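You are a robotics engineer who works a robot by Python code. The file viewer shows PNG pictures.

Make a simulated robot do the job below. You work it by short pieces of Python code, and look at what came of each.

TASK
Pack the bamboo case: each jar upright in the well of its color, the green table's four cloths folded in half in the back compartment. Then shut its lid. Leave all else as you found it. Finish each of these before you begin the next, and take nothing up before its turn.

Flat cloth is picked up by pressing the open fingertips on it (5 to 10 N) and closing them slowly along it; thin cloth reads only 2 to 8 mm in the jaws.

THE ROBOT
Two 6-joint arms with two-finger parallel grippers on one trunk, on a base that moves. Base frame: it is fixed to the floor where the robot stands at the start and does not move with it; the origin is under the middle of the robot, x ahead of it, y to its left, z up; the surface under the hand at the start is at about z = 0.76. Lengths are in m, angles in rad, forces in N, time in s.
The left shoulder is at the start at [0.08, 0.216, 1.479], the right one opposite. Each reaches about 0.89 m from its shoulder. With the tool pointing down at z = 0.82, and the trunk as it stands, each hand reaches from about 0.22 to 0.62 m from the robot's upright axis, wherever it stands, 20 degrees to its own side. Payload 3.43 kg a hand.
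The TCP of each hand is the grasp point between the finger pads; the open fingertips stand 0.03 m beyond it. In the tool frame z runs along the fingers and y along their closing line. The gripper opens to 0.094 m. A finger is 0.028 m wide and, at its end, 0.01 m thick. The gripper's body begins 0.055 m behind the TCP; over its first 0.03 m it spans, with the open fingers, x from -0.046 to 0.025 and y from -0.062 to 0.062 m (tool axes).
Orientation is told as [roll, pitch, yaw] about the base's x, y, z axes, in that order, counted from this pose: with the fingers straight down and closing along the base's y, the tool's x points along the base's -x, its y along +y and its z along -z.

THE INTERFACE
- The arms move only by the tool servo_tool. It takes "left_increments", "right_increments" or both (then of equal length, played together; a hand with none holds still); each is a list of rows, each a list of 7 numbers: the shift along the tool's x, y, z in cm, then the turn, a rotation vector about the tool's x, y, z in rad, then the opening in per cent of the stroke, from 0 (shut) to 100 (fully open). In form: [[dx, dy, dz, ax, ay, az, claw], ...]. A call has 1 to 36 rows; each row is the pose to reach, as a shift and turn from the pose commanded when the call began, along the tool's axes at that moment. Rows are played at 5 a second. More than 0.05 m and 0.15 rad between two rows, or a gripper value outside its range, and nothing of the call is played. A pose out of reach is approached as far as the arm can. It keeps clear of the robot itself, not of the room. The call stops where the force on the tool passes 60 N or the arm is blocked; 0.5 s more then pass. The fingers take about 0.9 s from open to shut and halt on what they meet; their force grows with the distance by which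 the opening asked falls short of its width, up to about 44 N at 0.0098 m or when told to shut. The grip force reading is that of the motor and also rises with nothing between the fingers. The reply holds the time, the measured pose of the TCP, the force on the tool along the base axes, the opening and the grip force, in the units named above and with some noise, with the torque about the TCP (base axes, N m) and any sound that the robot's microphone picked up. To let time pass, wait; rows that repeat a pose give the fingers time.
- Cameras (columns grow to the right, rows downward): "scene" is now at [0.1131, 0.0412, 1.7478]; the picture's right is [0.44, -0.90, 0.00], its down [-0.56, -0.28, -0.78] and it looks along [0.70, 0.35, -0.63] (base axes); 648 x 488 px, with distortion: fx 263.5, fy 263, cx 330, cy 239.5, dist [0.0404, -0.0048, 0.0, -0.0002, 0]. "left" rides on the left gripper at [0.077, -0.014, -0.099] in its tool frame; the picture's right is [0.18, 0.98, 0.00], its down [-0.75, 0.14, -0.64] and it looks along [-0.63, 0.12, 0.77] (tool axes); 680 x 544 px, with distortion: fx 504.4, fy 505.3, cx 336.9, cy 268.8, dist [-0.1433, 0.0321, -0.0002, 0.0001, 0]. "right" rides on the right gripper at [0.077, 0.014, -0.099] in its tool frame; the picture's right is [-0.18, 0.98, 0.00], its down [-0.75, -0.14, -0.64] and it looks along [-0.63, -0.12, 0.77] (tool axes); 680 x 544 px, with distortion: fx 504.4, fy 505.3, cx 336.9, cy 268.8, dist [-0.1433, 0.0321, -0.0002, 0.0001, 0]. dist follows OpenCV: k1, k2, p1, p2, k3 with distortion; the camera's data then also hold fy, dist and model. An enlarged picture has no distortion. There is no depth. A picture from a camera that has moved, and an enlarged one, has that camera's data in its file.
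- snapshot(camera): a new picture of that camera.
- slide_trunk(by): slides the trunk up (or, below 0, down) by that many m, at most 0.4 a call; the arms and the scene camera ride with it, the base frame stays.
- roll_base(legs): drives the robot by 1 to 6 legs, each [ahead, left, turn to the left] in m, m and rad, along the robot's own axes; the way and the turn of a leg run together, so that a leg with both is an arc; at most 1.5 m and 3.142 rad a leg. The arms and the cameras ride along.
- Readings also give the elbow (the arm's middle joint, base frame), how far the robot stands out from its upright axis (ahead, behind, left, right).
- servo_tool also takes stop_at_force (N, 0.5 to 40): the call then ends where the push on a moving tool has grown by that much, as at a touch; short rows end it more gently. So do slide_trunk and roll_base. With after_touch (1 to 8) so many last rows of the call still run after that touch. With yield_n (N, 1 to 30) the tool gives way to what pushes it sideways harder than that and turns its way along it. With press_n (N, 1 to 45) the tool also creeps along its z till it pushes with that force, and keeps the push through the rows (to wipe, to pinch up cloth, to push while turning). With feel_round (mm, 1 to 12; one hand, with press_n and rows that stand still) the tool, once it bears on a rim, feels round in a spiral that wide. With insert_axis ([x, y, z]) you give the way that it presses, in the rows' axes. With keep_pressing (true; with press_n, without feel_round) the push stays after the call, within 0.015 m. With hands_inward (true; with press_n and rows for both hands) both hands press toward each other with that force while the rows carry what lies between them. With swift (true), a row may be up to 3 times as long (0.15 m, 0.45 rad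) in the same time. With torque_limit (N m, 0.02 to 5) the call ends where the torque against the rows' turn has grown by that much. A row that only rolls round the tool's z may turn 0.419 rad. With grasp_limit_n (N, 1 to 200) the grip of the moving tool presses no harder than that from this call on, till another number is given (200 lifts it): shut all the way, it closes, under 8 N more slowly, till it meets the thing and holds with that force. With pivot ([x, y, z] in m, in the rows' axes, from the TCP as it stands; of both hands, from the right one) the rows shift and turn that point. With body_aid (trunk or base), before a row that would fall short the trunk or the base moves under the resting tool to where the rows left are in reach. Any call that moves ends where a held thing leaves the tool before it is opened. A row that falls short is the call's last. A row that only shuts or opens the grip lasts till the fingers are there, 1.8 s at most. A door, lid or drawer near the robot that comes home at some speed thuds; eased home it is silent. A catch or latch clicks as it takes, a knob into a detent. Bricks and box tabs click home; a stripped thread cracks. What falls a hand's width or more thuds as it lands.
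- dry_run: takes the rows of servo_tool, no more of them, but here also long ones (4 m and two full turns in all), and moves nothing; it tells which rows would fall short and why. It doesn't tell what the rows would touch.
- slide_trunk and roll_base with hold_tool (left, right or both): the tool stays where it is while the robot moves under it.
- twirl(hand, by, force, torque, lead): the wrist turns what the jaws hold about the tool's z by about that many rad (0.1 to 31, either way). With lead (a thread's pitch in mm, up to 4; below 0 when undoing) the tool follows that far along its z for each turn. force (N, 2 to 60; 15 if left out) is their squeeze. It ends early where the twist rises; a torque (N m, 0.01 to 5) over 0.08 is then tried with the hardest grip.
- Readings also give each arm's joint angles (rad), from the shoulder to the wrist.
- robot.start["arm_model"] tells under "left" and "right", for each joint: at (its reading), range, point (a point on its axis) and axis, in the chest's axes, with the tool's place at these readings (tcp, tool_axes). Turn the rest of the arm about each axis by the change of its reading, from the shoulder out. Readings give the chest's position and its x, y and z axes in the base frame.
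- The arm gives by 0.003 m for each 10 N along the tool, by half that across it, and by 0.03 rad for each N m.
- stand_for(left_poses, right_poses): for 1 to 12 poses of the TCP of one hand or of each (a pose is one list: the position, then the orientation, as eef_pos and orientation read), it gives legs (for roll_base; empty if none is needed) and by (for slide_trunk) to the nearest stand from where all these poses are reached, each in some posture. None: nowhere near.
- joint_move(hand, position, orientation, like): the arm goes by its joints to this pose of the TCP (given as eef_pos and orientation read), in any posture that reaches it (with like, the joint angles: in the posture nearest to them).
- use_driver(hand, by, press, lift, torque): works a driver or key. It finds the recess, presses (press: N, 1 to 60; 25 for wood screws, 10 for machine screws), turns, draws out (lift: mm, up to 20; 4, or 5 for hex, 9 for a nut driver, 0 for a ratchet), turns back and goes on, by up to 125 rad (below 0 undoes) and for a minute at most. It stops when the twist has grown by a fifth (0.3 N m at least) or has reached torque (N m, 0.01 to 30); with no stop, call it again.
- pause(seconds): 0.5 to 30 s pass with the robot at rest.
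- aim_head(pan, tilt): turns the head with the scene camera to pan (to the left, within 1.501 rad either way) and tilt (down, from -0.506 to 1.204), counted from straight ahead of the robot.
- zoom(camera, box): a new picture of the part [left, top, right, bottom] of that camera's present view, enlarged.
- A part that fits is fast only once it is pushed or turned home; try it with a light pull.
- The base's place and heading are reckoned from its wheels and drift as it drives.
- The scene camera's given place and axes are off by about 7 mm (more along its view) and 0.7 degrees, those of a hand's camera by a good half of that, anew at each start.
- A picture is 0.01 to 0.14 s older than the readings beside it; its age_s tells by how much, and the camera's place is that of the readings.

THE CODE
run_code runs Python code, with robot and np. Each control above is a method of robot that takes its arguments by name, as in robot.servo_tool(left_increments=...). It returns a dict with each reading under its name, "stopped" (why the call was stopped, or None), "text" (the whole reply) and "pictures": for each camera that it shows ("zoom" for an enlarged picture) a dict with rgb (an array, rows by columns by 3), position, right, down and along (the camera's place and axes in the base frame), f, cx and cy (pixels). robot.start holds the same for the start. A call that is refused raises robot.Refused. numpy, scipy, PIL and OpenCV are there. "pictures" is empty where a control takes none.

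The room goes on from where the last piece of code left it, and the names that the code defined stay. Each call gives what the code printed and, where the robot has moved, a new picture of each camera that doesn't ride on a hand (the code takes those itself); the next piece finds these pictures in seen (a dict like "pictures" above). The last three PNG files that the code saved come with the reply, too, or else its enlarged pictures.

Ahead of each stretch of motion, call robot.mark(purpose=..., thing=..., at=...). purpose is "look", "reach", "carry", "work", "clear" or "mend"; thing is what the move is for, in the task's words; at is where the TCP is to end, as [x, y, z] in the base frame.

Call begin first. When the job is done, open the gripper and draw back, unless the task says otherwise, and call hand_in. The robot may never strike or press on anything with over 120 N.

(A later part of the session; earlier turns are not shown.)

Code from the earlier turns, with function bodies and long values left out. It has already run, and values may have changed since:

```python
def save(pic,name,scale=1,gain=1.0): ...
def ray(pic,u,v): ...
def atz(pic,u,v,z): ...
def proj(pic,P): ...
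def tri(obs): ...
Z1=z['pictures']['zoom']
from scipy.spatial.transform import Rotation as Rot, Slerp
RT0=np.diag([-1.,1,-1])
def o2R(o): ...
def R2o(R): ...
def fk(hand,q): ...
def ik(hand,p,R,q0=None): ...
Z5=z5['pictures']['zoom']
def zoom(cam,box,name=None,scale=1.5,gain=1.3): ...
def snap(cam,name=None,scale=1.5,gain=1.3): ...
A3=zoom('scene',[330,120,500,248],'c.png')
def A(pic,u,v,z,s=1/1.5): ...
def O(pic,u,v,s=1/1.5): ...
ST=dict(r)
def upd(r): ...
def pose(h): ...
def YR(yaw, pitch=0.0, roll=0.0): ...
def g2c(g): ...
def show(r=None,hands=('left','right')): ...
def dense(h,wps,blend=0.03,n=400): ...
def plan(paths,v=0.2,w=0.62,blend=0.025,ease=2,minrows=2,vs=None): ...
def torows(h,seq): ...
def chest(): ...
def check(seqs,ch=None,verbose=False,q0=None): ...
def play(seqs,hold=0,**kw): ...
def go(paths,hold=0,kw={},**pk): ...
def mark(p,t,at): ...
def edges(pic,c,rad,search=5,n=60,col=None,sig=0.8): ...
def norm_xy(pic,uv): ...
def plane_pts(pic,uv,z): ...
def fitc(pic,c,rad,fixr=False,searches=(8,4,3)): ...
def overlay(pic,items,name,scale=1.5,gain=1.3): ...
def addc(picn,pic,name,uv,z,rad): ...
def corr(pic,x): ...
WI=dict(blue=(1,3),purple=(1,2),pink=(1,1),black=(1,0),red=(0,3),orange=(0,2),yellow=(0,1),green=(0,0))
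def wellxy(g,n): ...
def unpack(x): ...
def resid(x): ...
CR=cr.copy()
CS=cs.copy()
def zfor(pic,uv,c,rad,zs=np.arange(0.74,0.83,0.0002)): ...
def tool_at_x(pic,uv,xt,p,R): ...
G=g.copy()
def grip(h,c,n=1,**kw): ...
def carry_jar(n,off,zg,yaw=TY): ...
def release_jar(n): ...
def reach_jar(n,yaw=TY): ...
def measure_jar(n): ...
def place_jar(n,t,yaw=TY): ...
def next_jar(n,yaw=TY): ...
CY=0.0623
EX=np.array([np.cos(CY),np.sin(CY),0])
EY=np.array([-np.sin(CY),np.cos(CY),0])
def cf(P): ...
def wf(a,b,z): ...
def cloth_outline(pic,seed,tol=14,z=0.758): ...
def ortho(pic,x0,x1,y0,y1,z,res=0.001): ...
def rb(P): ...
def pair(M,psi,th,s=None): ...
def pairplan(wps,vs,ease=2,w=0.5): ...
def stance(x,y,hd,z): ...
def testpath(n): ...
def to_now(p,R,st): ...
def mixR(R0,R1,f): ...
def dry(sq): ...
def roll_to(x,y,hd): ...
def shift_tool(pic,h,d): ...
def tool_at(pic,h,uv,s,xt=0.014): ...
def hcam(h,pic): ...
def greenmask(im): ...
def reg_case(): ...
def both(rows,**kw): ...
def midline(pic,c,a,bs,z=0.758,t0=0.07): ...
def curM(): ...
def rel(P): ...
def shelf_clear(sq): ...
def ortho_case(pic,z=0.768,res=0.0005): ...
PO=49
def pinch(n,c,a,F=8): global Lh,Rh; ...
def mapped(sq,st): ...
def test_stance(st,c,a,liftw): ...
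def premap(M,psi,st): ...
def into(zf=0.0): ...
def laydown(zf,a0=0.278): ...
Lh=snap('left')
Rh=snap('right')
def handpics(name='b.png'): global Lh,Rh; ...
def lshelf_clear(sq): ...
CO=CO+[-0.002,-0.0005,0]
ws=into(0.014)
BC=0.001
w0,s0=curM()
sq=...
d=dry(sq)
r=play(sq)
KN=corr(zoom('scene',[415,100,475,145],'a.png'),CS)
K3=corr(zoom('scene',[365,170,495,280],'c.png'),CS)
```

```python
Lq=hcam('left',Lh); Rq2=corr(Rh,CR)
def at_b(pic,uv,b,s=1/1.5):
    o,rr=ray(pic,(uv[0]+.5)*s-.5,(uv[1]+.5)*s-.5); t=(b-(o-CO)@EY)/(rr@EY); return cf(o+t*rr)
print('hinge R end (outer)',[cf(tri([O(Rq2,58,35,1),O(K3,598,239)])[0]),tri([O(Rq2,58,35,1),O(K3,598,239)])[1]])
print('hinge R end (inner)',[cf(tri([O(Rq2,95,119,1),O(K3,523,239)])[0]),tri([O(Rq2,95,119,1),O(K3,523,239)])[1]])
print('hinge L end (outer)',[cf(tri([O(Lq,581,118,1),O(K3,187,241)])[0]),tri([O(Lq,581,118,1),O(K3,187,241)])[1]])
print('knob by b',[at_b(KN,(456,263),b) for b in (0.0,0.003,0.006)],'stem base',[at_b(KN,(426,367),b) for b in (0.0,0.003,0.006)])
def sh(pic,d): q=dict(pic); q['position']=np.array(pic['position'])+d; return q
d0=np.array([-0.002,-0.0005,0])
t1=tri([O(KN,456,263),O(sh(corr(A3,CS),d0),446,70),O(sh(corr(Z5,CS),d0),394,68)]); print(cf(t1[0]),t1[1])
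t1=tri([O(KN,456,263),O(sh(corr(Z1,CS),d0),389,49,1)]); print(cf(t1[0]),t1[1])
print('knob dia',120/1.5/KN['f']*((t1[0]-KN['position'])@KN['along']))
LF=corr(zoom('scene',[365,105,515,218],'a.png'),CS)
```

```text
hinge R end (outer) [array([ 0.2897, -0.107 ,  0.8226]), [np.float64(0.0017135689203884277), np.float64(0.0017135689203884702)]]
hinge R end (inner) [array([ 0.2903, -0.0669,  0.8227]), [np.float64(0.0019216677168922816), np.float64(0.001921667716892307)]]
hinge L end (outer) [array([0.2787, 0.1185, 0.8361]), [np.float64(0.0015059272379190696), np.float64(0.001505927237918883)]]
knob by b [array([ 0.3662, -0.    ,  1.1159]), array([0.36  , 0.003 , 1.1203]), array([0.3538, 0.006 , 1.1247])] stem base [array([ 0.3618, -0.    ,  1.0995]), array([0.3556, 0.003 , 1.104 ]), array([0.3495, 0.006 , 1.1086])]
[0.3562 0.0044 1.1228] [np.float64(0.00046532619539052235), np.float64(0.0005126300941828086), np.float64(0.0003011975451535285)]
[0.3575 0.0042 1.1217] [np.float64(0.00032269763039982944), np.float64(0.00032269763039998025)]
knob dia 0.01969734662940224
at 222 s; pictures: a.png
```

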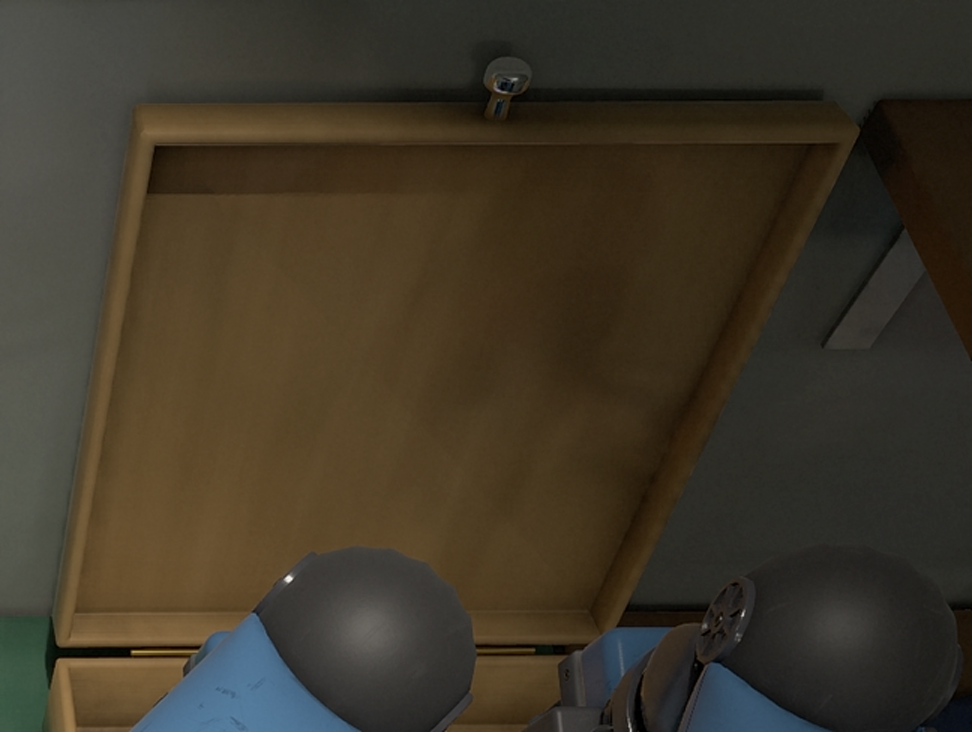

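```python
HA,HZ=0.290,0.8245
KA,KB,KZ=0.357,0.0055,1.1255
def RT(th): return Rot.from_euler('z',CY).as_matrix()@Rot.from_euler('y',-th).as_matrix()@RT0
def knobpose(phi,th,rad,b=KB,dk=0.022):
    K=wf(HA-rad*np.cos(phi),b,HZ+rad*np.sin(phi)); R=RT(th); return K-dk*R[:,2],R
RAD=np.hypot(KA-HA,KZ-HZ); PH0=np.arctan2(KZ-HZ,HA-KA); print(RAD,np.degrees(PH0))
for st,th0,th1 in [((0.2856,0.7997,0.051,1.335),0.75,0.75),((0.2856,0.7997,0.051,1.335),0.75,0.6),((0.22,0.77,0.05,1.335),0.75,0.8),((0.21,0.77,0.05,1.40),0.75,0.85)]:
    seq=[(wf(0.10,0.005,0.97),RT(0.33),50)]+[(*knobpose(ph,th0+(th1-th0)*f,RAD),0) for f,ph in zip(np.linspace(0,1,9),np.linspace(PH0,0.04,9))]
    seq.append((seq[-1][0]-0.05*seq[-1][1][:,2],seq[-1][1],50))
    sqm=mapped({'right':seq},st); check(sqm); print(st,th0,th1,dry(sqm))
```

```text
0.3083666648650596 102.54896098989374
right rows 11 bad [(6, np.float64(0.0012))] qmin [ 0.16 -0.64  0.    1.65  0.09 -1.97 -0.79] qmax [ 0.72  0.73  0.    2.57  0.51 -1.06 -0.12] elbow zmin 0.971
(0.2856, 0.7997, 0.051, 1.335) 0.75 0.75 right hand would fall short: row 7, 8, 9, 10, 11 (row 7: joint 3 at its end (1 is at the shoulder); short by 0.01 m and 0.0 rad; no clear posture reaches the last pose from here; it does with the base -0.1 m ahead and 0.0 to the left; it does with the tool turned by [-0.384, -0.017, -0.367] rad about the base axes; with body_aid the robot looks for a place from which the rows are in reach)
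right rows 11 bad [] qmin [ 0.16 -0.55  0.    1.65  0.09 -2.01 -0.58] qmax [ 0.58  0.73  0.    2.55  0.33 -1.24 -0.11] elbow zmin 0.971
(0.2856, 0.7997, 0.051, 1.335) 0.75 0.6 right hand would fall short: row 9, 10, 11 (row 9: the arm would meet the robot's body; short by 0.039 m and 0.017 rad; no clear posture reaches the last pose from here; it does with the base -0.071 m ahead and 0.071 to the left; it does with the tool turned by [-0.209, -0.017, -0.157] rad about the base axes; with body_aid the robot looks for a place from which the rows are in reach)
right rows 11 bad [] qmin [ 0.1  -0.53  0.    1.34  0.05 -1.91 -0.44] qmax [ 0.37  0.87  0.    2.42  0.32 -0.94 -0.08] elbow zmin 0.972
(0.22, 0.77, 0.05, 1.335) 0.75 0.8 right hand would fall short: row 1, 2, 3, 4, 6, 7, 8, 9, 10, 11 (row 1: the arm would meet the other arm; short by 0.012 m and 0.157 rad; no clear posture reaches the last pose from here; it does with the base -0.071 m ahead and 0.071 to the left; it does with the tool turned by [-0.175, -0.017, -0.192] rad about the base axes; with body_aid the robot looks for a place from which the rows are in reach)
right rows 11 bad [] qmin [ 0.1  -0.52  0.    1.23  0.05 -1.7  -0.57] qmax [ 0.37  0.82  0.    2.27  0.42 -0.69 -0.1 ] elbow zmin 0.971
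(0.21, 0.77, 0.05, 1.4) 0.75 0.85 right hand would fall short: row 1, 2, 3, 4, 5, 6, 7, 8, 9, 11 (row 1: the arm would meet the other arm; short by 0.008 m and 0.14 rad; the last pose is in reach with the trunk moved by 0.15 m; with body_aid the robot looks for a place from which the rows are in reach)
at 222 s; pictures: scene
```

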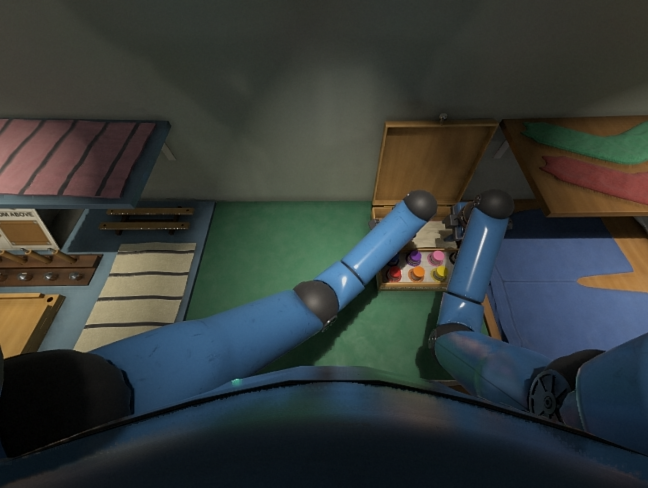

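```python
c0,R0c=chest()
parkp=c0+R0c@np.array([0.40,0.22,0])+[0,0,0]; parkp[2]=0.895
parkR=YR(0.051-0.6)
for st,th0,th1 in [((0.22,0.76,0.05,1.335),0.75,0.75),((0.21,0.75,0.05,1.335),0.78,0.8),((0.20,0.74,0.05,1.335),0.8,0.85)]:
    seq=[(*knobpose(ph,th0+(th1-th0)*f,RAD),0) for f,ph in zip(np.linspace(0,1,9),np.linspace(PH0,0.04,9))]
    seq.append((seq[-1][0]-0.05*seq[-1][1][:,2],seq[-1][1],50))
    sqm=mapped({'right':seq},st); sqm['right']=[(*pose('right'),50),(wf(0.10,0.005,0.97),RT(0.33),50)]+sqm['right']; sqm['left']=[(parkp,parkR,50)]*len(sqm['right']); check(sqm); print(st,th0,th1,dry(sqm))
```

```text
right rows 12 bad [] qmin [ 0.08 -0.5   0.    1.34  0.06 -1.97 -1.9 ] qmax [ 0.36  0.87  0.    2.42  0.23 -1.01 -0.07] elbow zmin 0.972
left rows 12 bad [(0, np.float64(0.0155)), (1, np.float64(0.0155)), (2, np.float64(0.0155)), (3, np.float64(0.0155)), (4, np.float64(0.0155)), (5, np.float64(0.0155)), (6, np.float64(0.0155)), (7, np.float64(0.0155)), (8, np.float64(0.0155)), (9, np.float64(0.0155)), (10, np.float64(0.0155)), (11, np.float64(0.0155))] qmin [ 0.01 -0.07  0.    2.14  0.   -2.01 -0.62] qmax [ 0.01 -0.07  0.    2.14  0.   -2.01 -0.62] elbow zmin 0.971
(0.22, 0.76, 0.05, 1.335) 0.75 0.75 left hand would fall short: row 1, 2, 3, 4, 5, 6, 7, 8, 9, 10, 11, 12 (row 1: joint 5 at its end (1 is at the shoulder); short by 0.122 m and 0.279 rad; the last pose is in reach with the trunk moved by 0.05 m; with body_aid the robot looks for a place from which the rows are in reach)
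right rows 12 bad [] qmin [ 0.06 -0.51  0.    1.31  0.05 -1.97 -1.9 ] qmax [ 0.36  0.88  0.    2.4   0.21 -0.93 -0.06] elbow zmin 0.972
left rows 12 bad [(0, np.float64(0.0155)), (1, np.float64(0.0155)), (2, np.float64(0.0155)), (3, np.float64(0.0155)), (4, np.float64(0.0155)), (5, np.float64(0.0155)), (6, np.float64(0.0155)), (7, np.float64(0.0155)), (8, np.float64(0.0155)), (9, np.float64(0.0155)), (10, np.float64(0.0155)), (11, np.float64(0.0155))] qmin [ 0.01 -0.07  0.    2.14  0.   -2.01 -0.62] qmax [ 0.01 -0.07  0.    2.14  0.   -2.01 -0.62] elbow zmin 0.971
(0.21, 0.75, 0.05, 1.335) 0.78 0.8 left hand would fall short: row 1, 2, 3, 4, 5, 6, 7, 8, 9, 10, 11, 12 (row 1: joint 5 at its end (1 is at the shoulder); short by 0.122 m and 0.279 rad; the last pose is in reach with the trunk moved by 0.05 m; with body_aid the robot looks for a place from which the rows are in reach)
right rows 12 bad [] qmin [ 0.05 -0.52  0.    1.27  0.04 -1.97 -1.9 ] qmax [ 0.36  0.89  0.    2.38  0.19 -0.85 -0.05] elbow zmin 0.972
left rows 12 bad [(0, np.float64(0.0155)), (1, np.float64(0.0155)), (2, np.float64(0.0155)), (3, np.float64(0.0155)), (4, np.float64(0.0155)), (5, np.float64(0.0155)), (6, np.float64(0.0155)), (7, np.float64(0.0155)), (8, np.float64(0.0155)), (9, np.float64(0.0155)), (10, np.float64(0.0155)), (11, np.float64(0.0155))] qmin [ 0.01 -0.07  0.    2.14  0.   -2.01 -0.62] qmax [ 0.01 -0.07  0.    2.14  0.   -2.01 -0.62] elbow zmin 0.971
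(0.2, 0.74, 0.05, 1.335) 0.8 0.85 left hand would fall short: row 1, 2, 3, 4, 5, 6, 7, 8, 9, 10, 11, 12 (row 1: joint 5 at its end (1 is at the shoulder); short by 0.122 m and 0.279 rad; the last pose is in reach with the trunk moved by 0.05 m; with body_aid the robot looks for a place from which the rows are in reach)
at 222 s; pictures: scene
```

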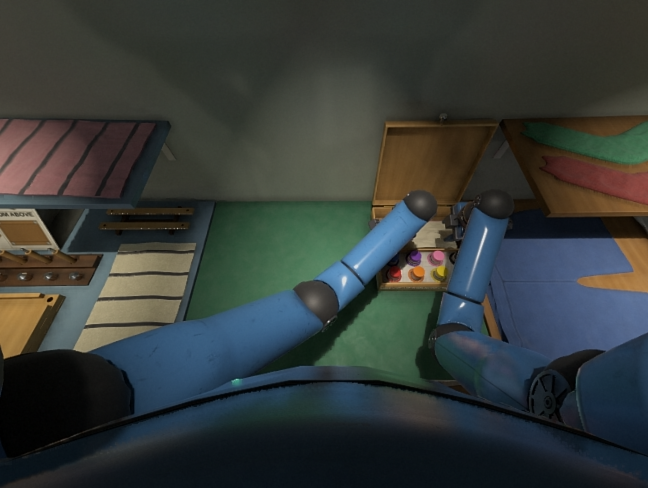

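```python
P3=(0.21,0.75,0.05,1.335)
pl,Rl=pose('left'); pr,Rr=pose('right')
parkp=c0+R0c@np.array([0.42,0.22,0]); parkp[2]=0.905
W1=wf(0.17,0.055,0.97); R1=RT(0.38)
paths={'left':[(pl+0.42*(parkp-pl)+[0,0,0.005],None,PO),(parkp,Rl,PO)],
       'right':[(pr+0.4*(W1-pr),mixR(Rr,R1,0.3),PO),(W1,R1,PO)]}
sq=plan(paths,v=0.2,w=0.66); check(sq); d=dry(sq); print(d,shelf_clear(sq))
assert 'short' not in d and shelf_clear(sq)>0.012
mark('reach','lid',knobpose(PH0,0.78,RAD)[0])
r=play(sq); show(r); assert not r['stopped']
r=roll_to(*P3[:3]); show(r); print(ST['robot x, y, heading']); assert not r['stopped']
Rh=snap('right','b.png',1.5,1.4)
K3=corr(zoom('scene',[345,175,475,273],'a.png'),CS)
```

```text
left rows 15 bad [] qmin [-0.81 -0.15  0.    1.19 -0.23 -1.81 -1.58] qmax [ 0.02  0.62  0.    2.25  0.01 -1.58 -0.78] elbow zmin 0.971
right rows 15 bad [] qmin [ 0.09  0.22  0.    1.83  0.04 -1.86 -1.87] qmax [ 0.35  0.26  0.    1.98  0.1  -1.74 -0.08] elbow zmin 0.989
every row is in reach 0.034839223726847224
left p [0.6923, 1.0416, 0.9062] o [0.318, -0.002, -1.511] F [-2.0, 1.1, 0.1] gap 0.0459 gf 0.0
right p [0.8529, 0.5792, 0.9708] o [0.004, -0.382, 0.065] F [1.0, 0.7, -3.6] gap 0.0459 gf 0.1
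["left joints allow a turn about the tool's z of: [1.396, -4.538]", "right joints allow a turn about the tool's z of: [2.967, -2.793]"]
t 225.7 chest [0.2856, 0.7999, 1.3347]
left p [0.6145, 0.9918, 0.9063] o [0.318, 0.0, -1.51] F [-0.9, 1.9, 1.1] gap 0.0459 gf 0.0
right p [0.7743, 0.5296, 0.9708] o [0.004, -0.382, 0.066] F [1.4, 1.6, -2.4] gap 0.0459 gf 0.2
t 227.4 chest [0.2075, 0.7508, 1.3347]
[0.2068, 0.7525, 0.056]
at 227 s; pictures: scene, b.png, a.png
```

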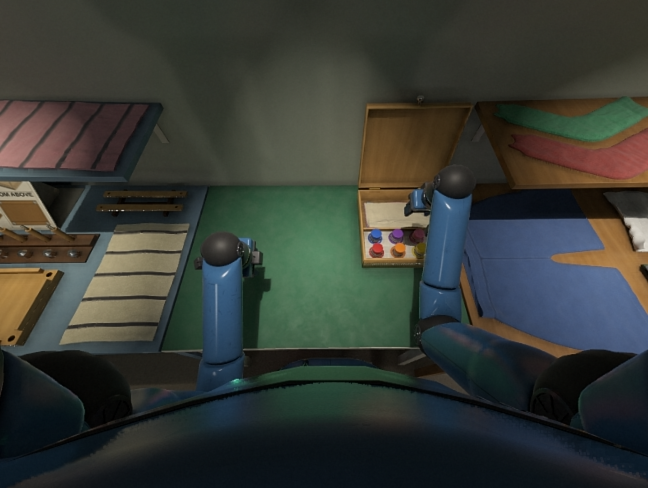

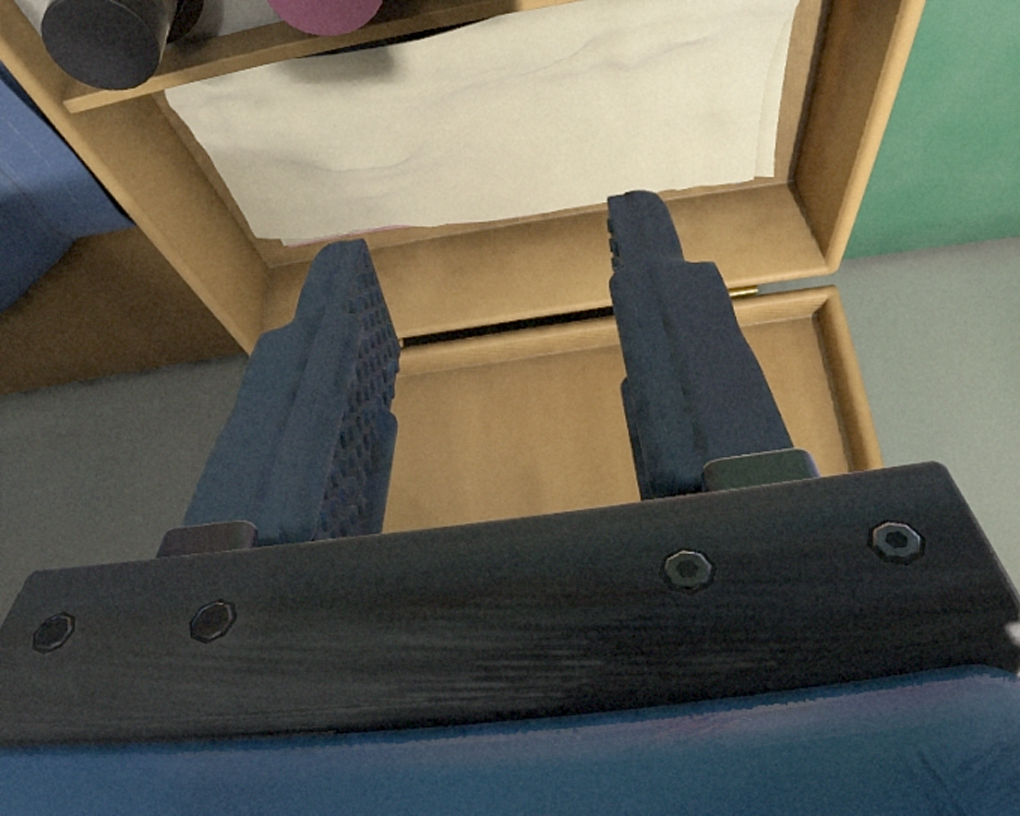

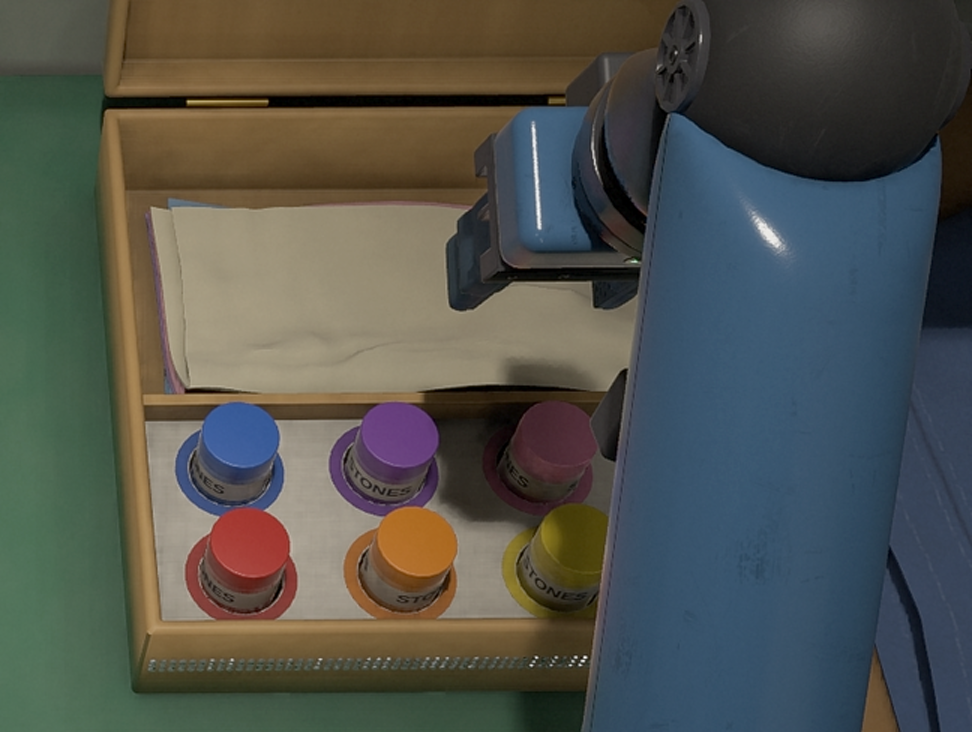

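```python
ds=[]
for n in WI:
    try:
        cc,rr,e=fitc(K3,np.r_[wellxy(G,n)+[-0.002,0],0.8345],0.017,searches=(10,5,3))
        if len(e)>40 and abs(rr-0.017)<0.0007: ds.append(np.r_[wellxy(G,n),cc[:2]-wellxy(G,n)])
    except Exception: pass
ds=np.array(ds); print(ds,ds[:,2:].mean(0))
CO=np.array([0.6791,0.6669,0])-0.153*EY+np.r_[ds[:,2:].mean(0)+[0.0004,-0.0003],0]
Rq2=corr(Rh,CR)
t=tri([O(Rq2,759,290),O(K3,187,103)]); print('hinge L outer',cf(t[0]),t[1])
t=tri([O(Rq2,404,343),O(K3,549,100)]); print('hinge R inner',cf(t[0]),t[1])
Wl=Rh; Kw=K3
TH0=0.78
p,R=knobpose(PH0,TH0,RAD); pre=p-0.045*R[:,2]
sq=plan({'right':[(wf(0.23,KB,1.15),RT(0.7),PO),(pre,R,PO)]},vs=[0.18,0.1]); check(sq); d=dry(sq); print(d); assert 'short' not in d
mark('reach','lid',p)
r=play(sq); show(r,['right']); assert not r['stopped']
Rh=snap('right','b.png',1.5,1.6)
KN2=corr(zoom('scene',[390,75,460,128],'a.png'),CS)
```

```text
[[ 0.7707  0.6279 -0.0015  0.0005]
 [ 0.7751  0.558  -0.002   0.0006]
 [ 0.7169  0.6245 -0.0014  0.0019]
 [ 0.7213  0.5546 -0.0015  0.0006]] [-0.0016  0.0009]
hinge L outer [0.2878 0.1131 0.8227] [np.float64(0.0003400278173675465), np.float64(0.0003400278173676072)]
hinge R inner [ 0.2858 -0.0646  0.8246] [np.float64(0.0007785791206076637), np.float64(0.000778579120607615)]
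right rows 13 bad [] qmin [ 0.07  0.27  0.    1.47  0.05 -1.86 -0.08] qmax [ 0.09  0.86  0.    1.98  0.06 -1.55 -0.06] elbow zmin 0.996
every row is in reach
right p [0.9963, 0.5403, 1.1728] o [0.0, -0.777, 0.061] F [0.3, 2.4, -2.1] gap 0.0459 gf 0.0
["right joints allow a turn about the tool's z of: [2.967, -2.793]"]
t 230.9 chest [0.2083, 0.7511, 1.3347]
at 231 s; pictures: scene, b.png, a.png
```

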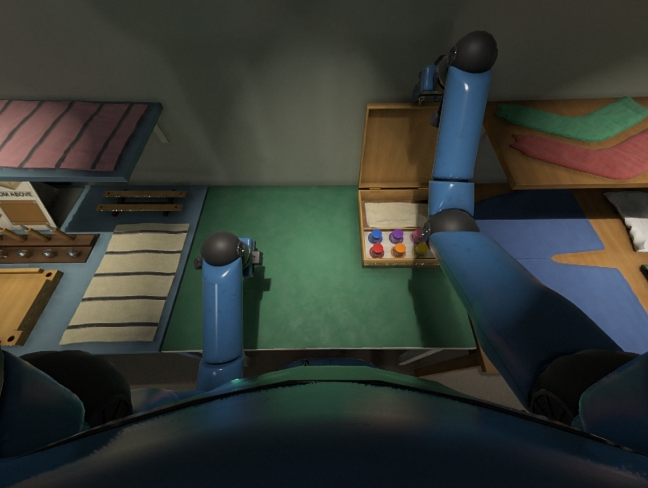

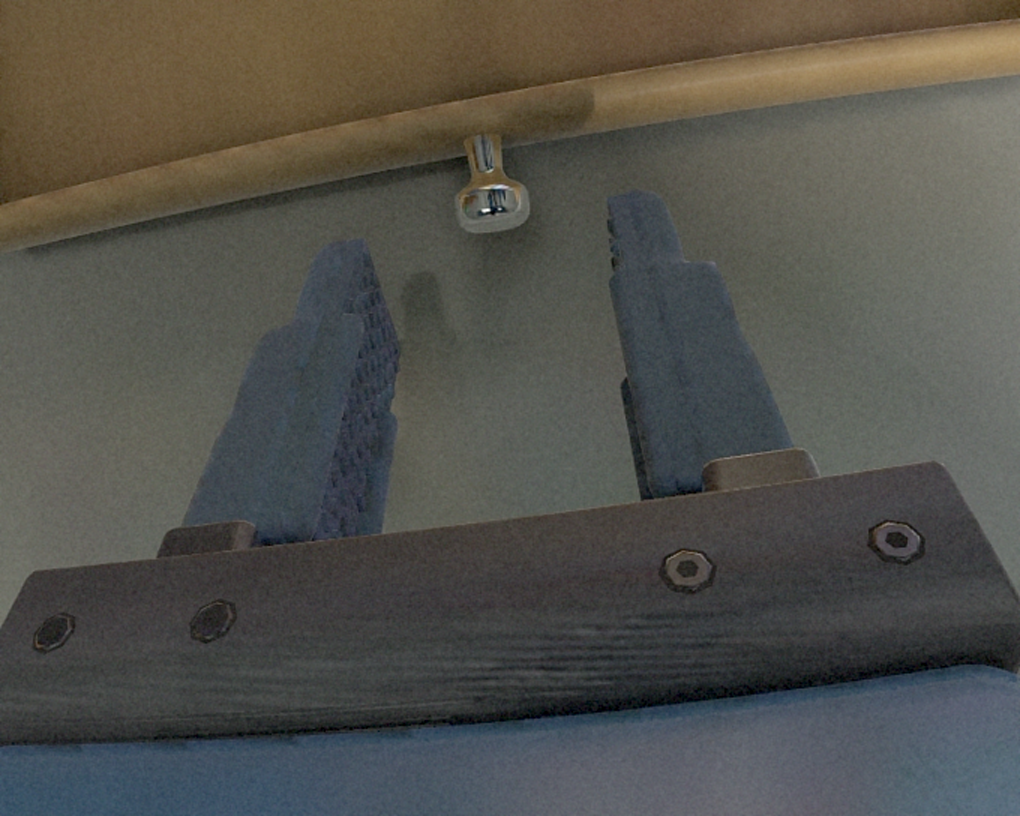

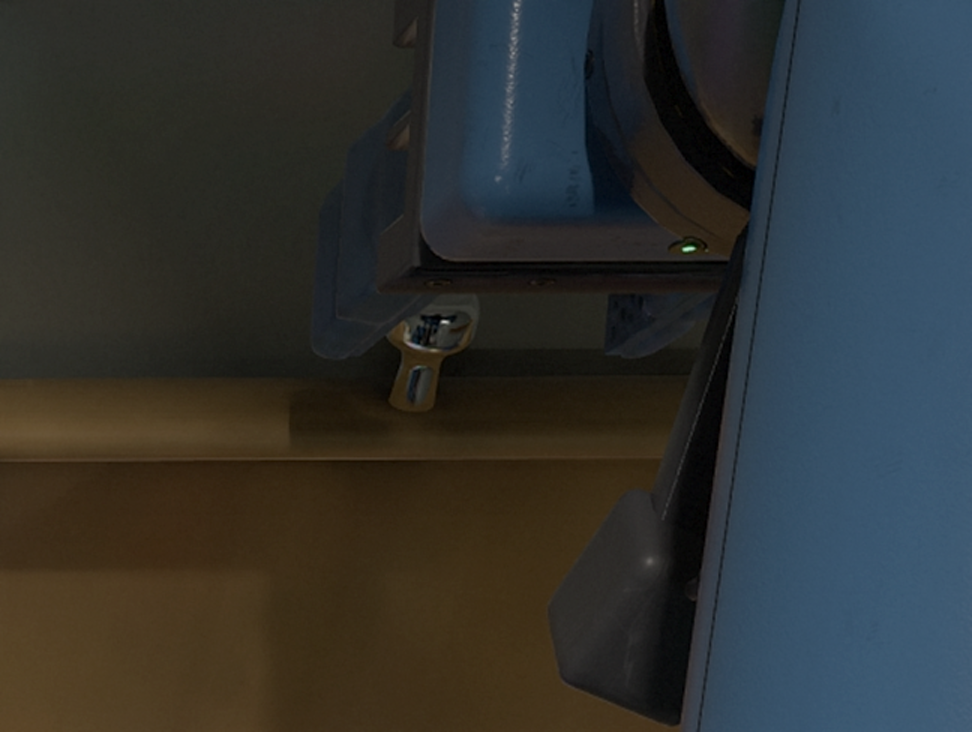

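```python
Rq2=shift_tool(corr(Rh,CR),'right',[0,0.0019,-0.0035])
Sq=sh(KN2,np.array([0.0007,0.0018,0.0035]))
t=tri([O(Rq2,493,207),O(Sq,432,318)]); K=t[0]; pr,Rr=pose('right')
print(cf(K),t[1],'tool',Rr.T@(K-pr))
o,rr=ray(*O(Rq2,493,207)); dist=0.020*504.4/(73/1.5); print('by size',cf(o+rr*dist/(rr@Rq2['along'])))
t=tri([O(Rq2,482,133),O(Sq,412,402)]); print('stem base',cf(t[0]),t[1])
```

```text
[0.3574 0.0047 1.1251] [np.float64(1.2917598652297968e-05), np.float64(1.2917598652466793e-05)] tool [-0.0005 -0.0014  0.0674]
by size [0.3815 0.0024 1.116 ]
stem base [0.3564 0.0042 1.1068] [np.float64(0.0008123441112877763), np.float64(0.0008123441112875739)]
at 231 s; pictures: none, as the robot has not moved
```

```python
HA,HZ=0.289,0.825; KA,KB,KZ=cf(K)
RAD=np.hypot(KA-HA,KZ-HZ); PH0=np.arctan2(KZ-HZ,HA-KA); print(RAD,np.degrees(PH0))
p,R=knobpose(PH0,TH0,RAD,KB,0.0215)
r=go({'right':[(p,R,38)]},v=0.06,ease=1); show(r,['right']); assert not r['stopped']
r=grip('right',0,1,grasp_limit_n=20); show(r,['right'])
Rh=snap('right','b.png',1.5,1.6)
assert 0.014<ST['right_finger_gap']<0.02
```

```text
0.30779152072871874 102.8494932250476
right p [1.029, 0.541, 1.1414] o [0.0, -0.782, 0.061] F [0.1, 0.9, 1.5] gap 0.0366 gf 0.0
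["right joints allow a turn about the tool's z of: [2.967, -2.793]"]
t 232.3 chest [0.2079, 0.7512, 1.3348]
right p [1.0283, 0.5406, 1.1414] o [0.0, -0.787, 0.061] F [1.2, 1.1, 2.2] gap 0.0178 gf 16.8
["right joints allow a turn about the tool's z of: [2.967, -2.793]"]
t 233.8 chest [0.2078, 0.7511, 1.3347]
at 234 s; pictures: scene, b.png
```

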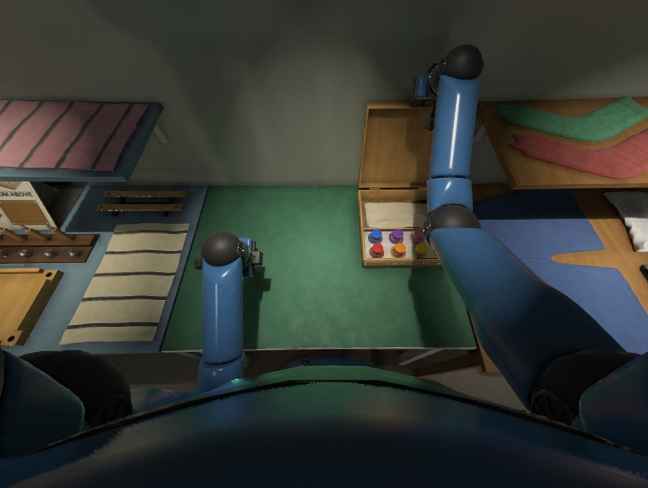

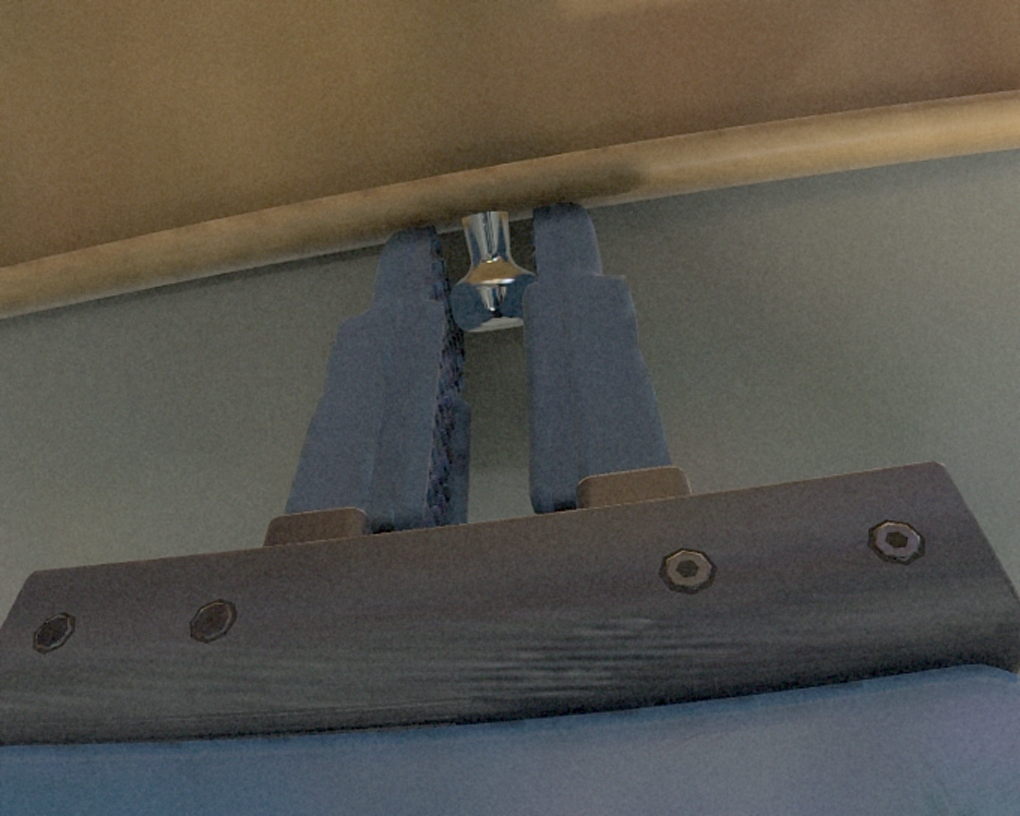

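```python
def arc(ph0,ph1,v=0.09,th=TH0,rad=None):
    rad=RAD if rad is None else rad
    n=max(3,int(np.ceil(abs(ph0-ph1)*rad/v/0.2))+2)
    wgt=np.minimum(np.minimum(np.arange(1,n+1),np.arange(n,0,-1)),3).astype(float); f=np.cumsum(wgt)/wgt.sum()
    return {'right':[(*knobpose(ph0+(ph1-ph0)*x,th,rad,KB,0.0215),0) for x in f]}
mark('work','lid',knobpose(0.045,TH0,RAD,KB,0.0215)[0])
sq=arc(PH0,np.radians(70),0.08); d=dry(sq); assert 'short' not in d
r=play(sq); show(r,['right']); print(ST['right_torque'])
Rh=snap('right','b.png',1.5,1.6)
K3=corr(zoom('scene',[345,130,495,273],'a.png'),CS)
```

```text
right p [0.8554, 0.5297, 1.1293] o [-0.002, -0.778, 0.07] F [4.9, 1.8, 0.3] gap 0.0178 gf 16.8
["right joints allow a turn about the tool's z of: [2.967, -2.793]"]
t 237.2 chest [0.2082, 0.7511, 1.3347]
[-0.06, 0.62, -0.13]
at 237 s; pictures: scene, b.png, a.png
```

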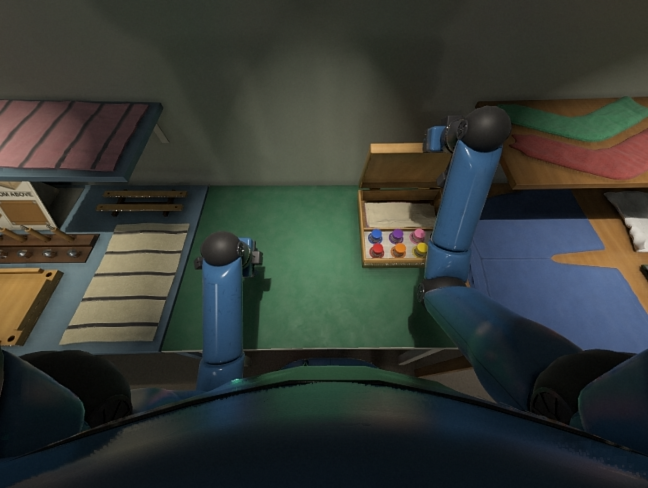

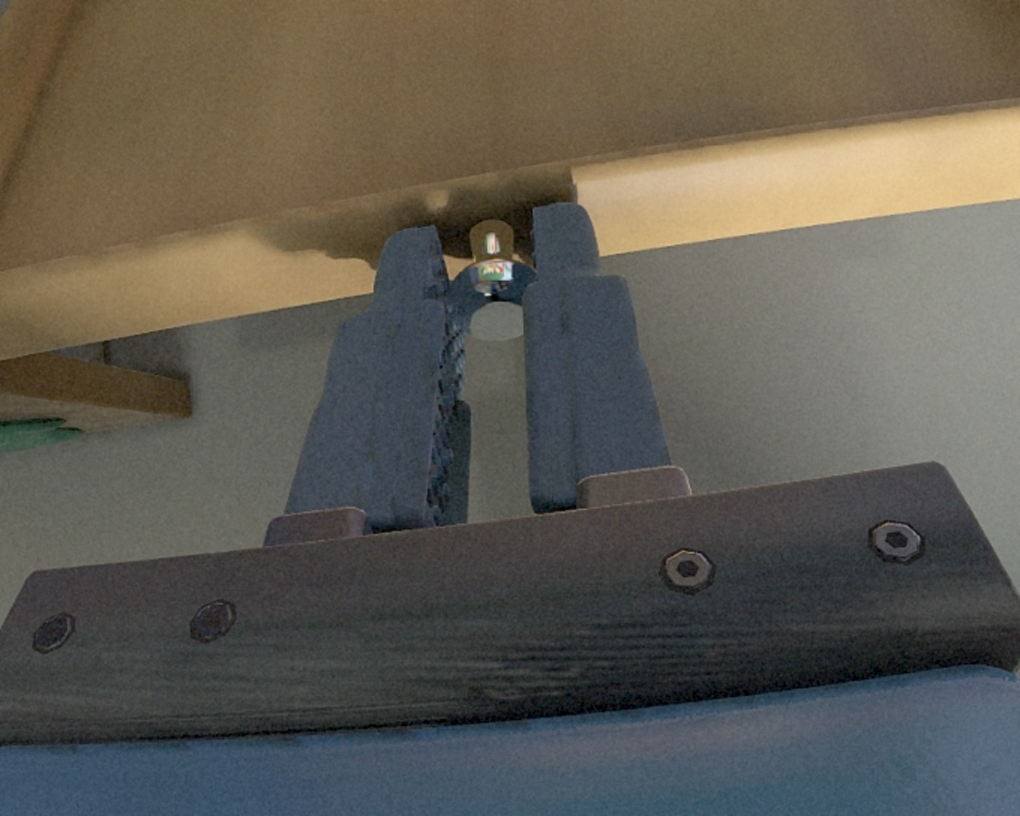

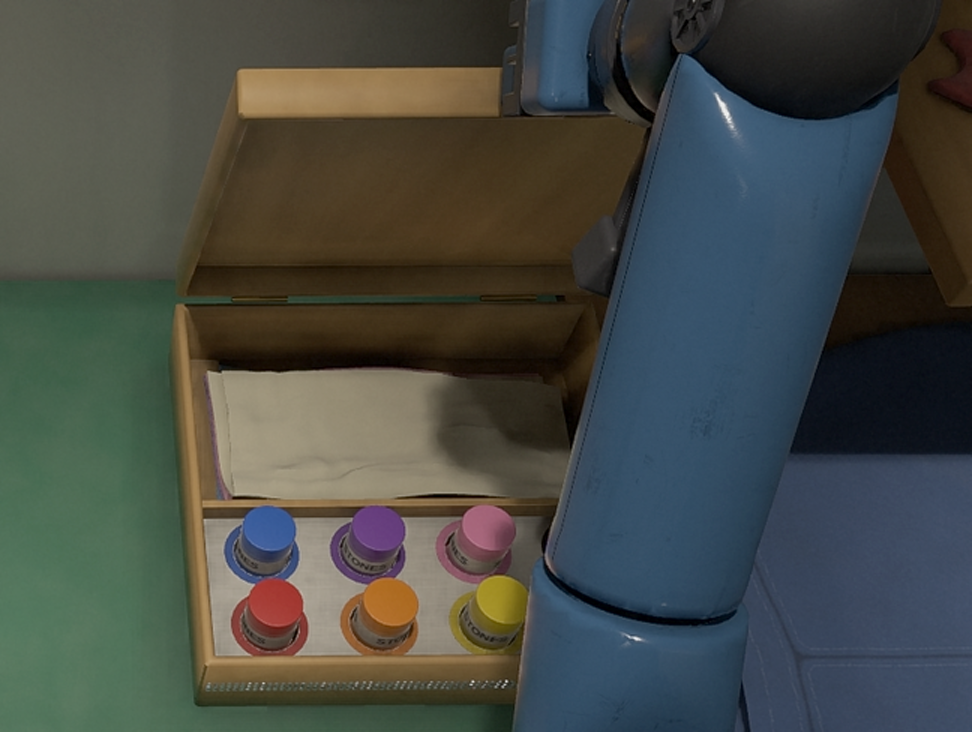

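```python
sq=arc(np.radians(70),np.radians(9),0.09); d=dry(sq); print(d); assert 'short' not in d
r=play(sq); show(r,['right']); print(ST['right_torque'])
Rh=snap('right','b.png',1.5,1.6)
K3=corr(zoom('scene',[345,170,495,283],'a.png'),CS)
```

```text
every row is in reach
right p [0.6586, 0.5175, 0.8885] o [-0.003, -0.782, 0.061] F [6.1, 0.0, -1.6] gap 0.0178 gf 17.0
["right joints allow a turn about the tool's z of: [3.142, -2.793]"]
t 241.7 chest [0.2093, 0.7508, 1.3347]
[0.12, 0.2, 0.0]
at 242 s; pictures: scene, b.png, a.png
```

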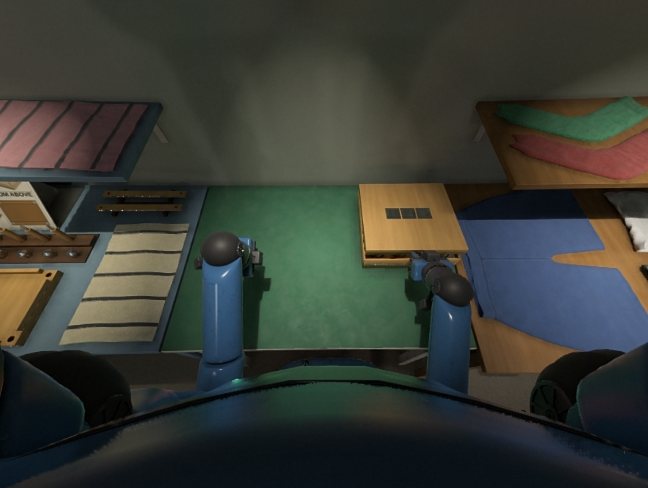

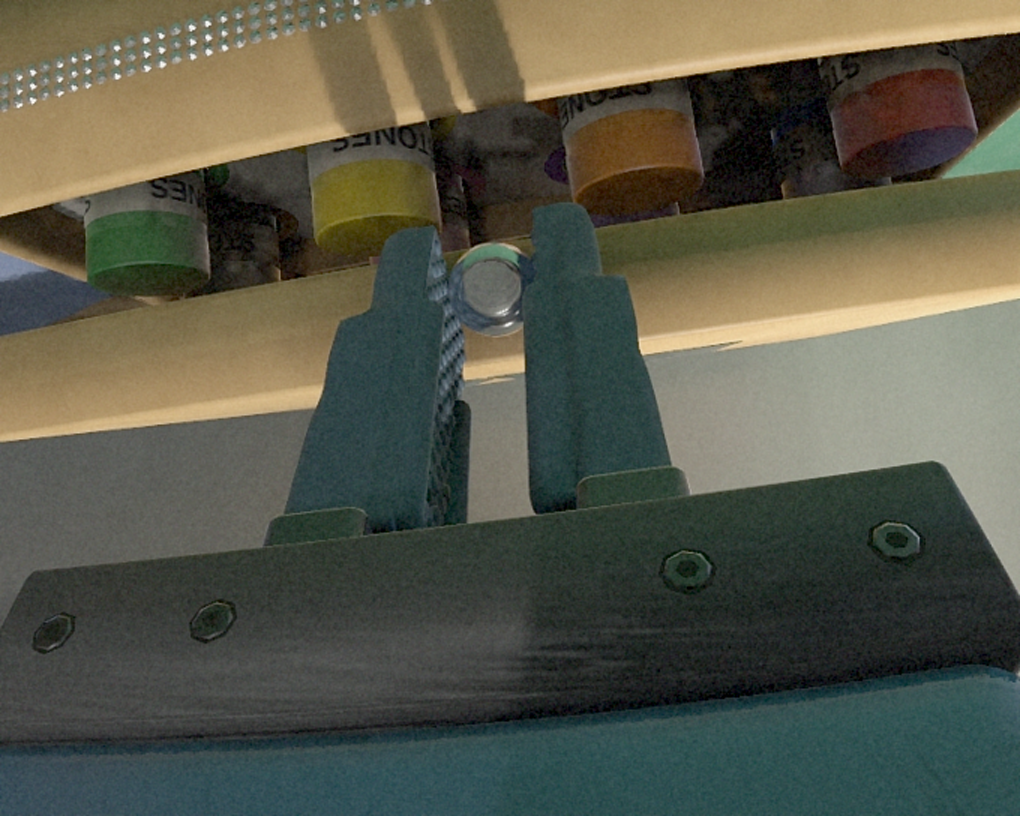

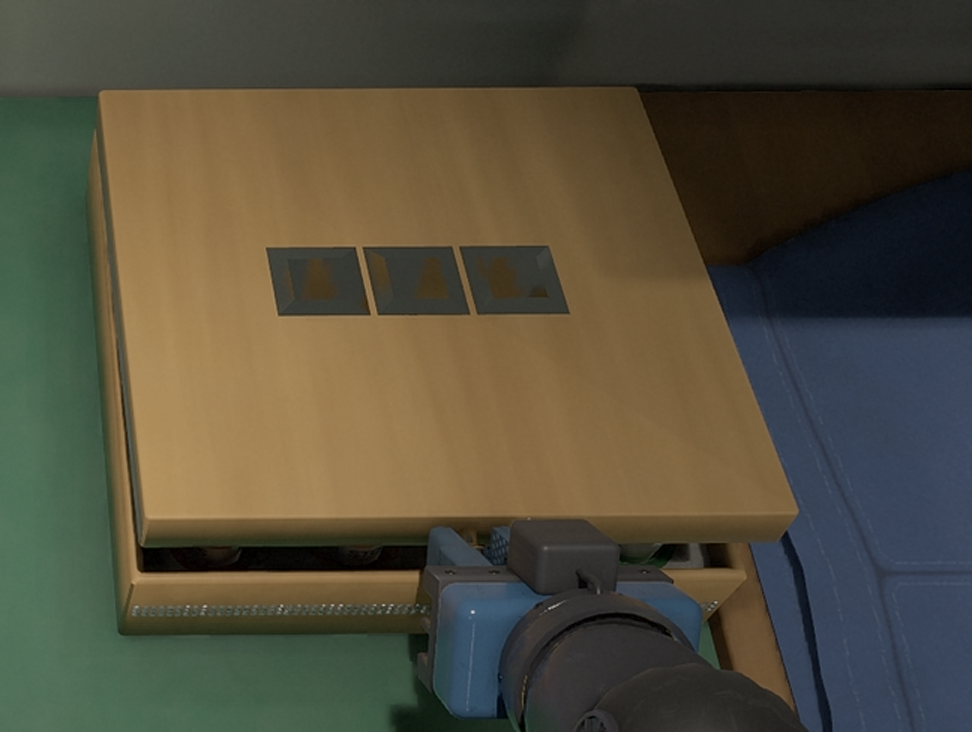

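```python
sq=arc(np.radians(9),np.radians(1.2),0.022,rad=RAD-0.0015); d=dry(sq); print(d); assert 'short' not in d
r=play(sq,stop_at_force=7); show(r,['right']); print(ST['right_torque'])
pr,Rr=pose('right'); print('knob at',cf(pr+0.0215*Rr[:,2]))
Rh=snap('right','b.png',1.5,1.6)
K3=corr(zoom('scene',[345,170,495,283],'a.png'),CS)
```

```text
every row is in reach
STOPPED: stopped in row 12 (right hand): the force on the tool changed by as much as was asked; the commanded pose now lies on the row's line, as far along as the tool got
right p [0.6551, 0.5173, 0.8549] o [-0.005, -0.789, 0.061] F [8.3, -0.4, -3.0] gap 0.0178 gf 17.1
["right joints allow a turn about the tool's z of: [3.142, -2.618]", "stopped in row 12 (right hand): the force on the tool changed by as much as was asked; the commanded pose now lies on the row's line, as far along as the tool got"]
t 244.6 chest [0.209, 0.7506, 1.3346]
[-0.13, 0.11, -0.07]
knob at [-0.0168  0.0044  0.8398]
at 245 s; pictures: scene, b.png, a.png
```

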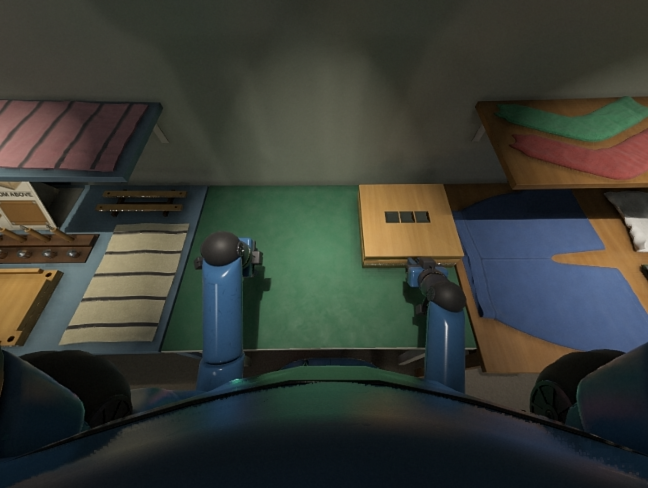

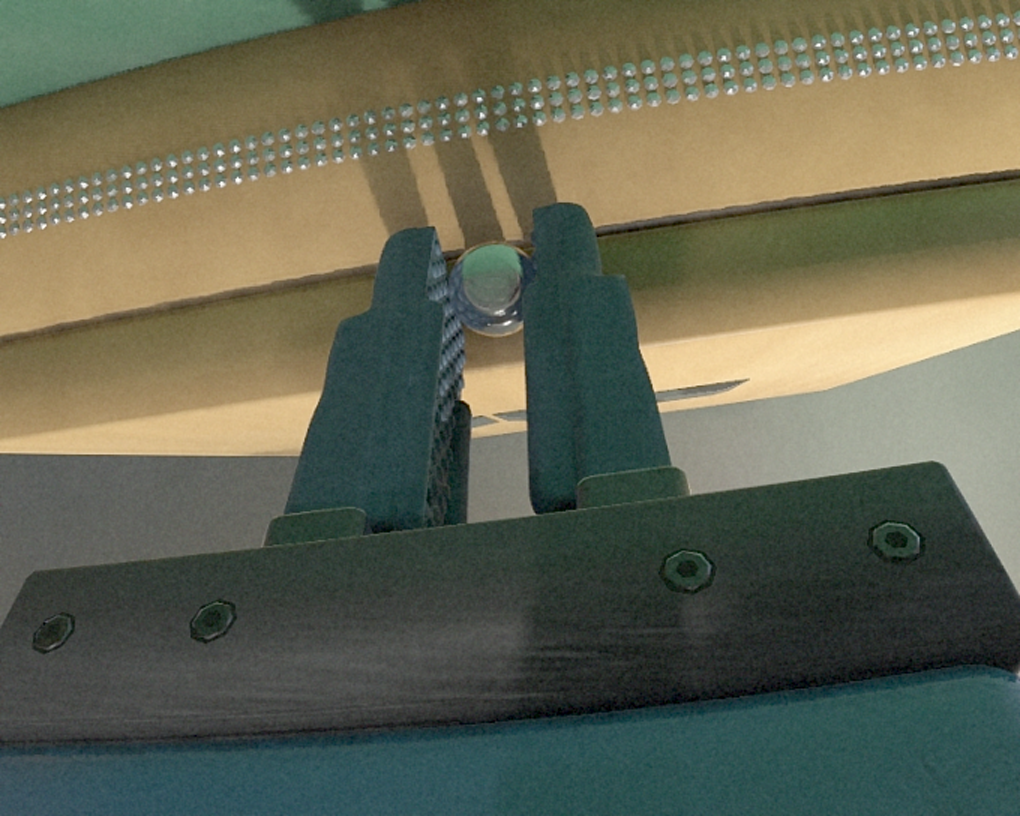

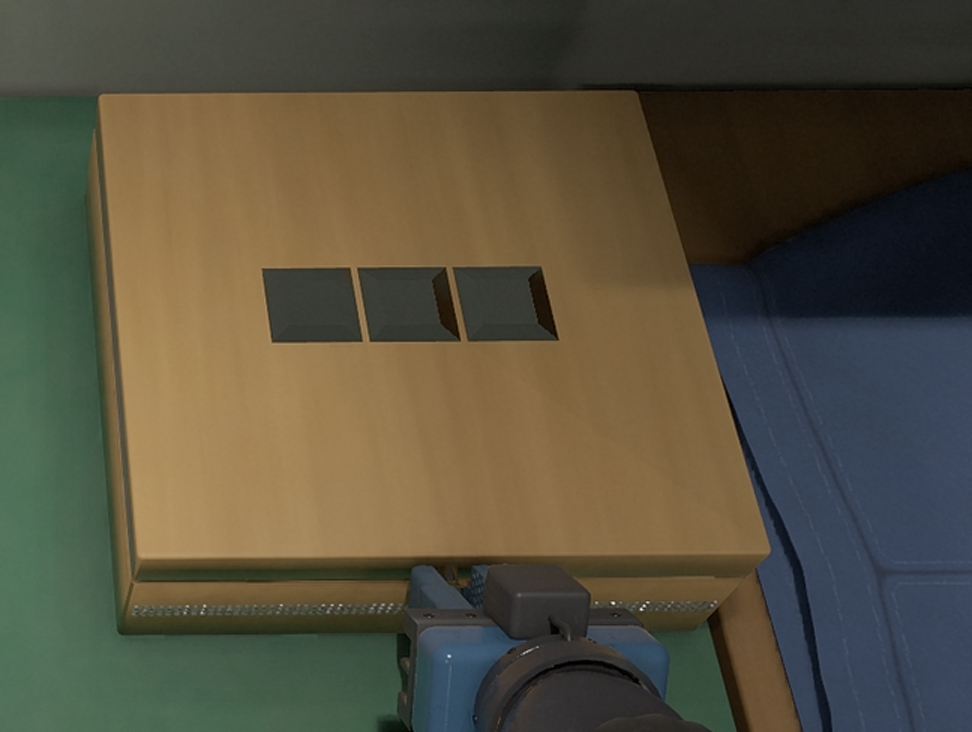

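```python
Zs=zoom('right',[440,70,600,198],'a.png',1.5,1.5)
print(ST['right_contact_force'])
Zs_q=shift_tool(corr(Zs,CR),'right',[0,0.0019,-0.0035])
def at_a(pic,uv,a_,s=1/1.5):
    o,rr=ray(pic,(uv[0]+.5)*s-.5,(uv[1]+.5)*s-.5); t=(a_-(o-CO)@EX)/(rr@EX); return cf(o+t*rr)
print(at_a(Zs_q,(500,400),0.0),at_a(Zs_q,(500,500),0.0))
```

```text
[8.3, -0.4, -3.0]
[-0.      0.0667  0.821 ] [0.     0.0659 0.8264]
at 245 s; pictures: a.png
```

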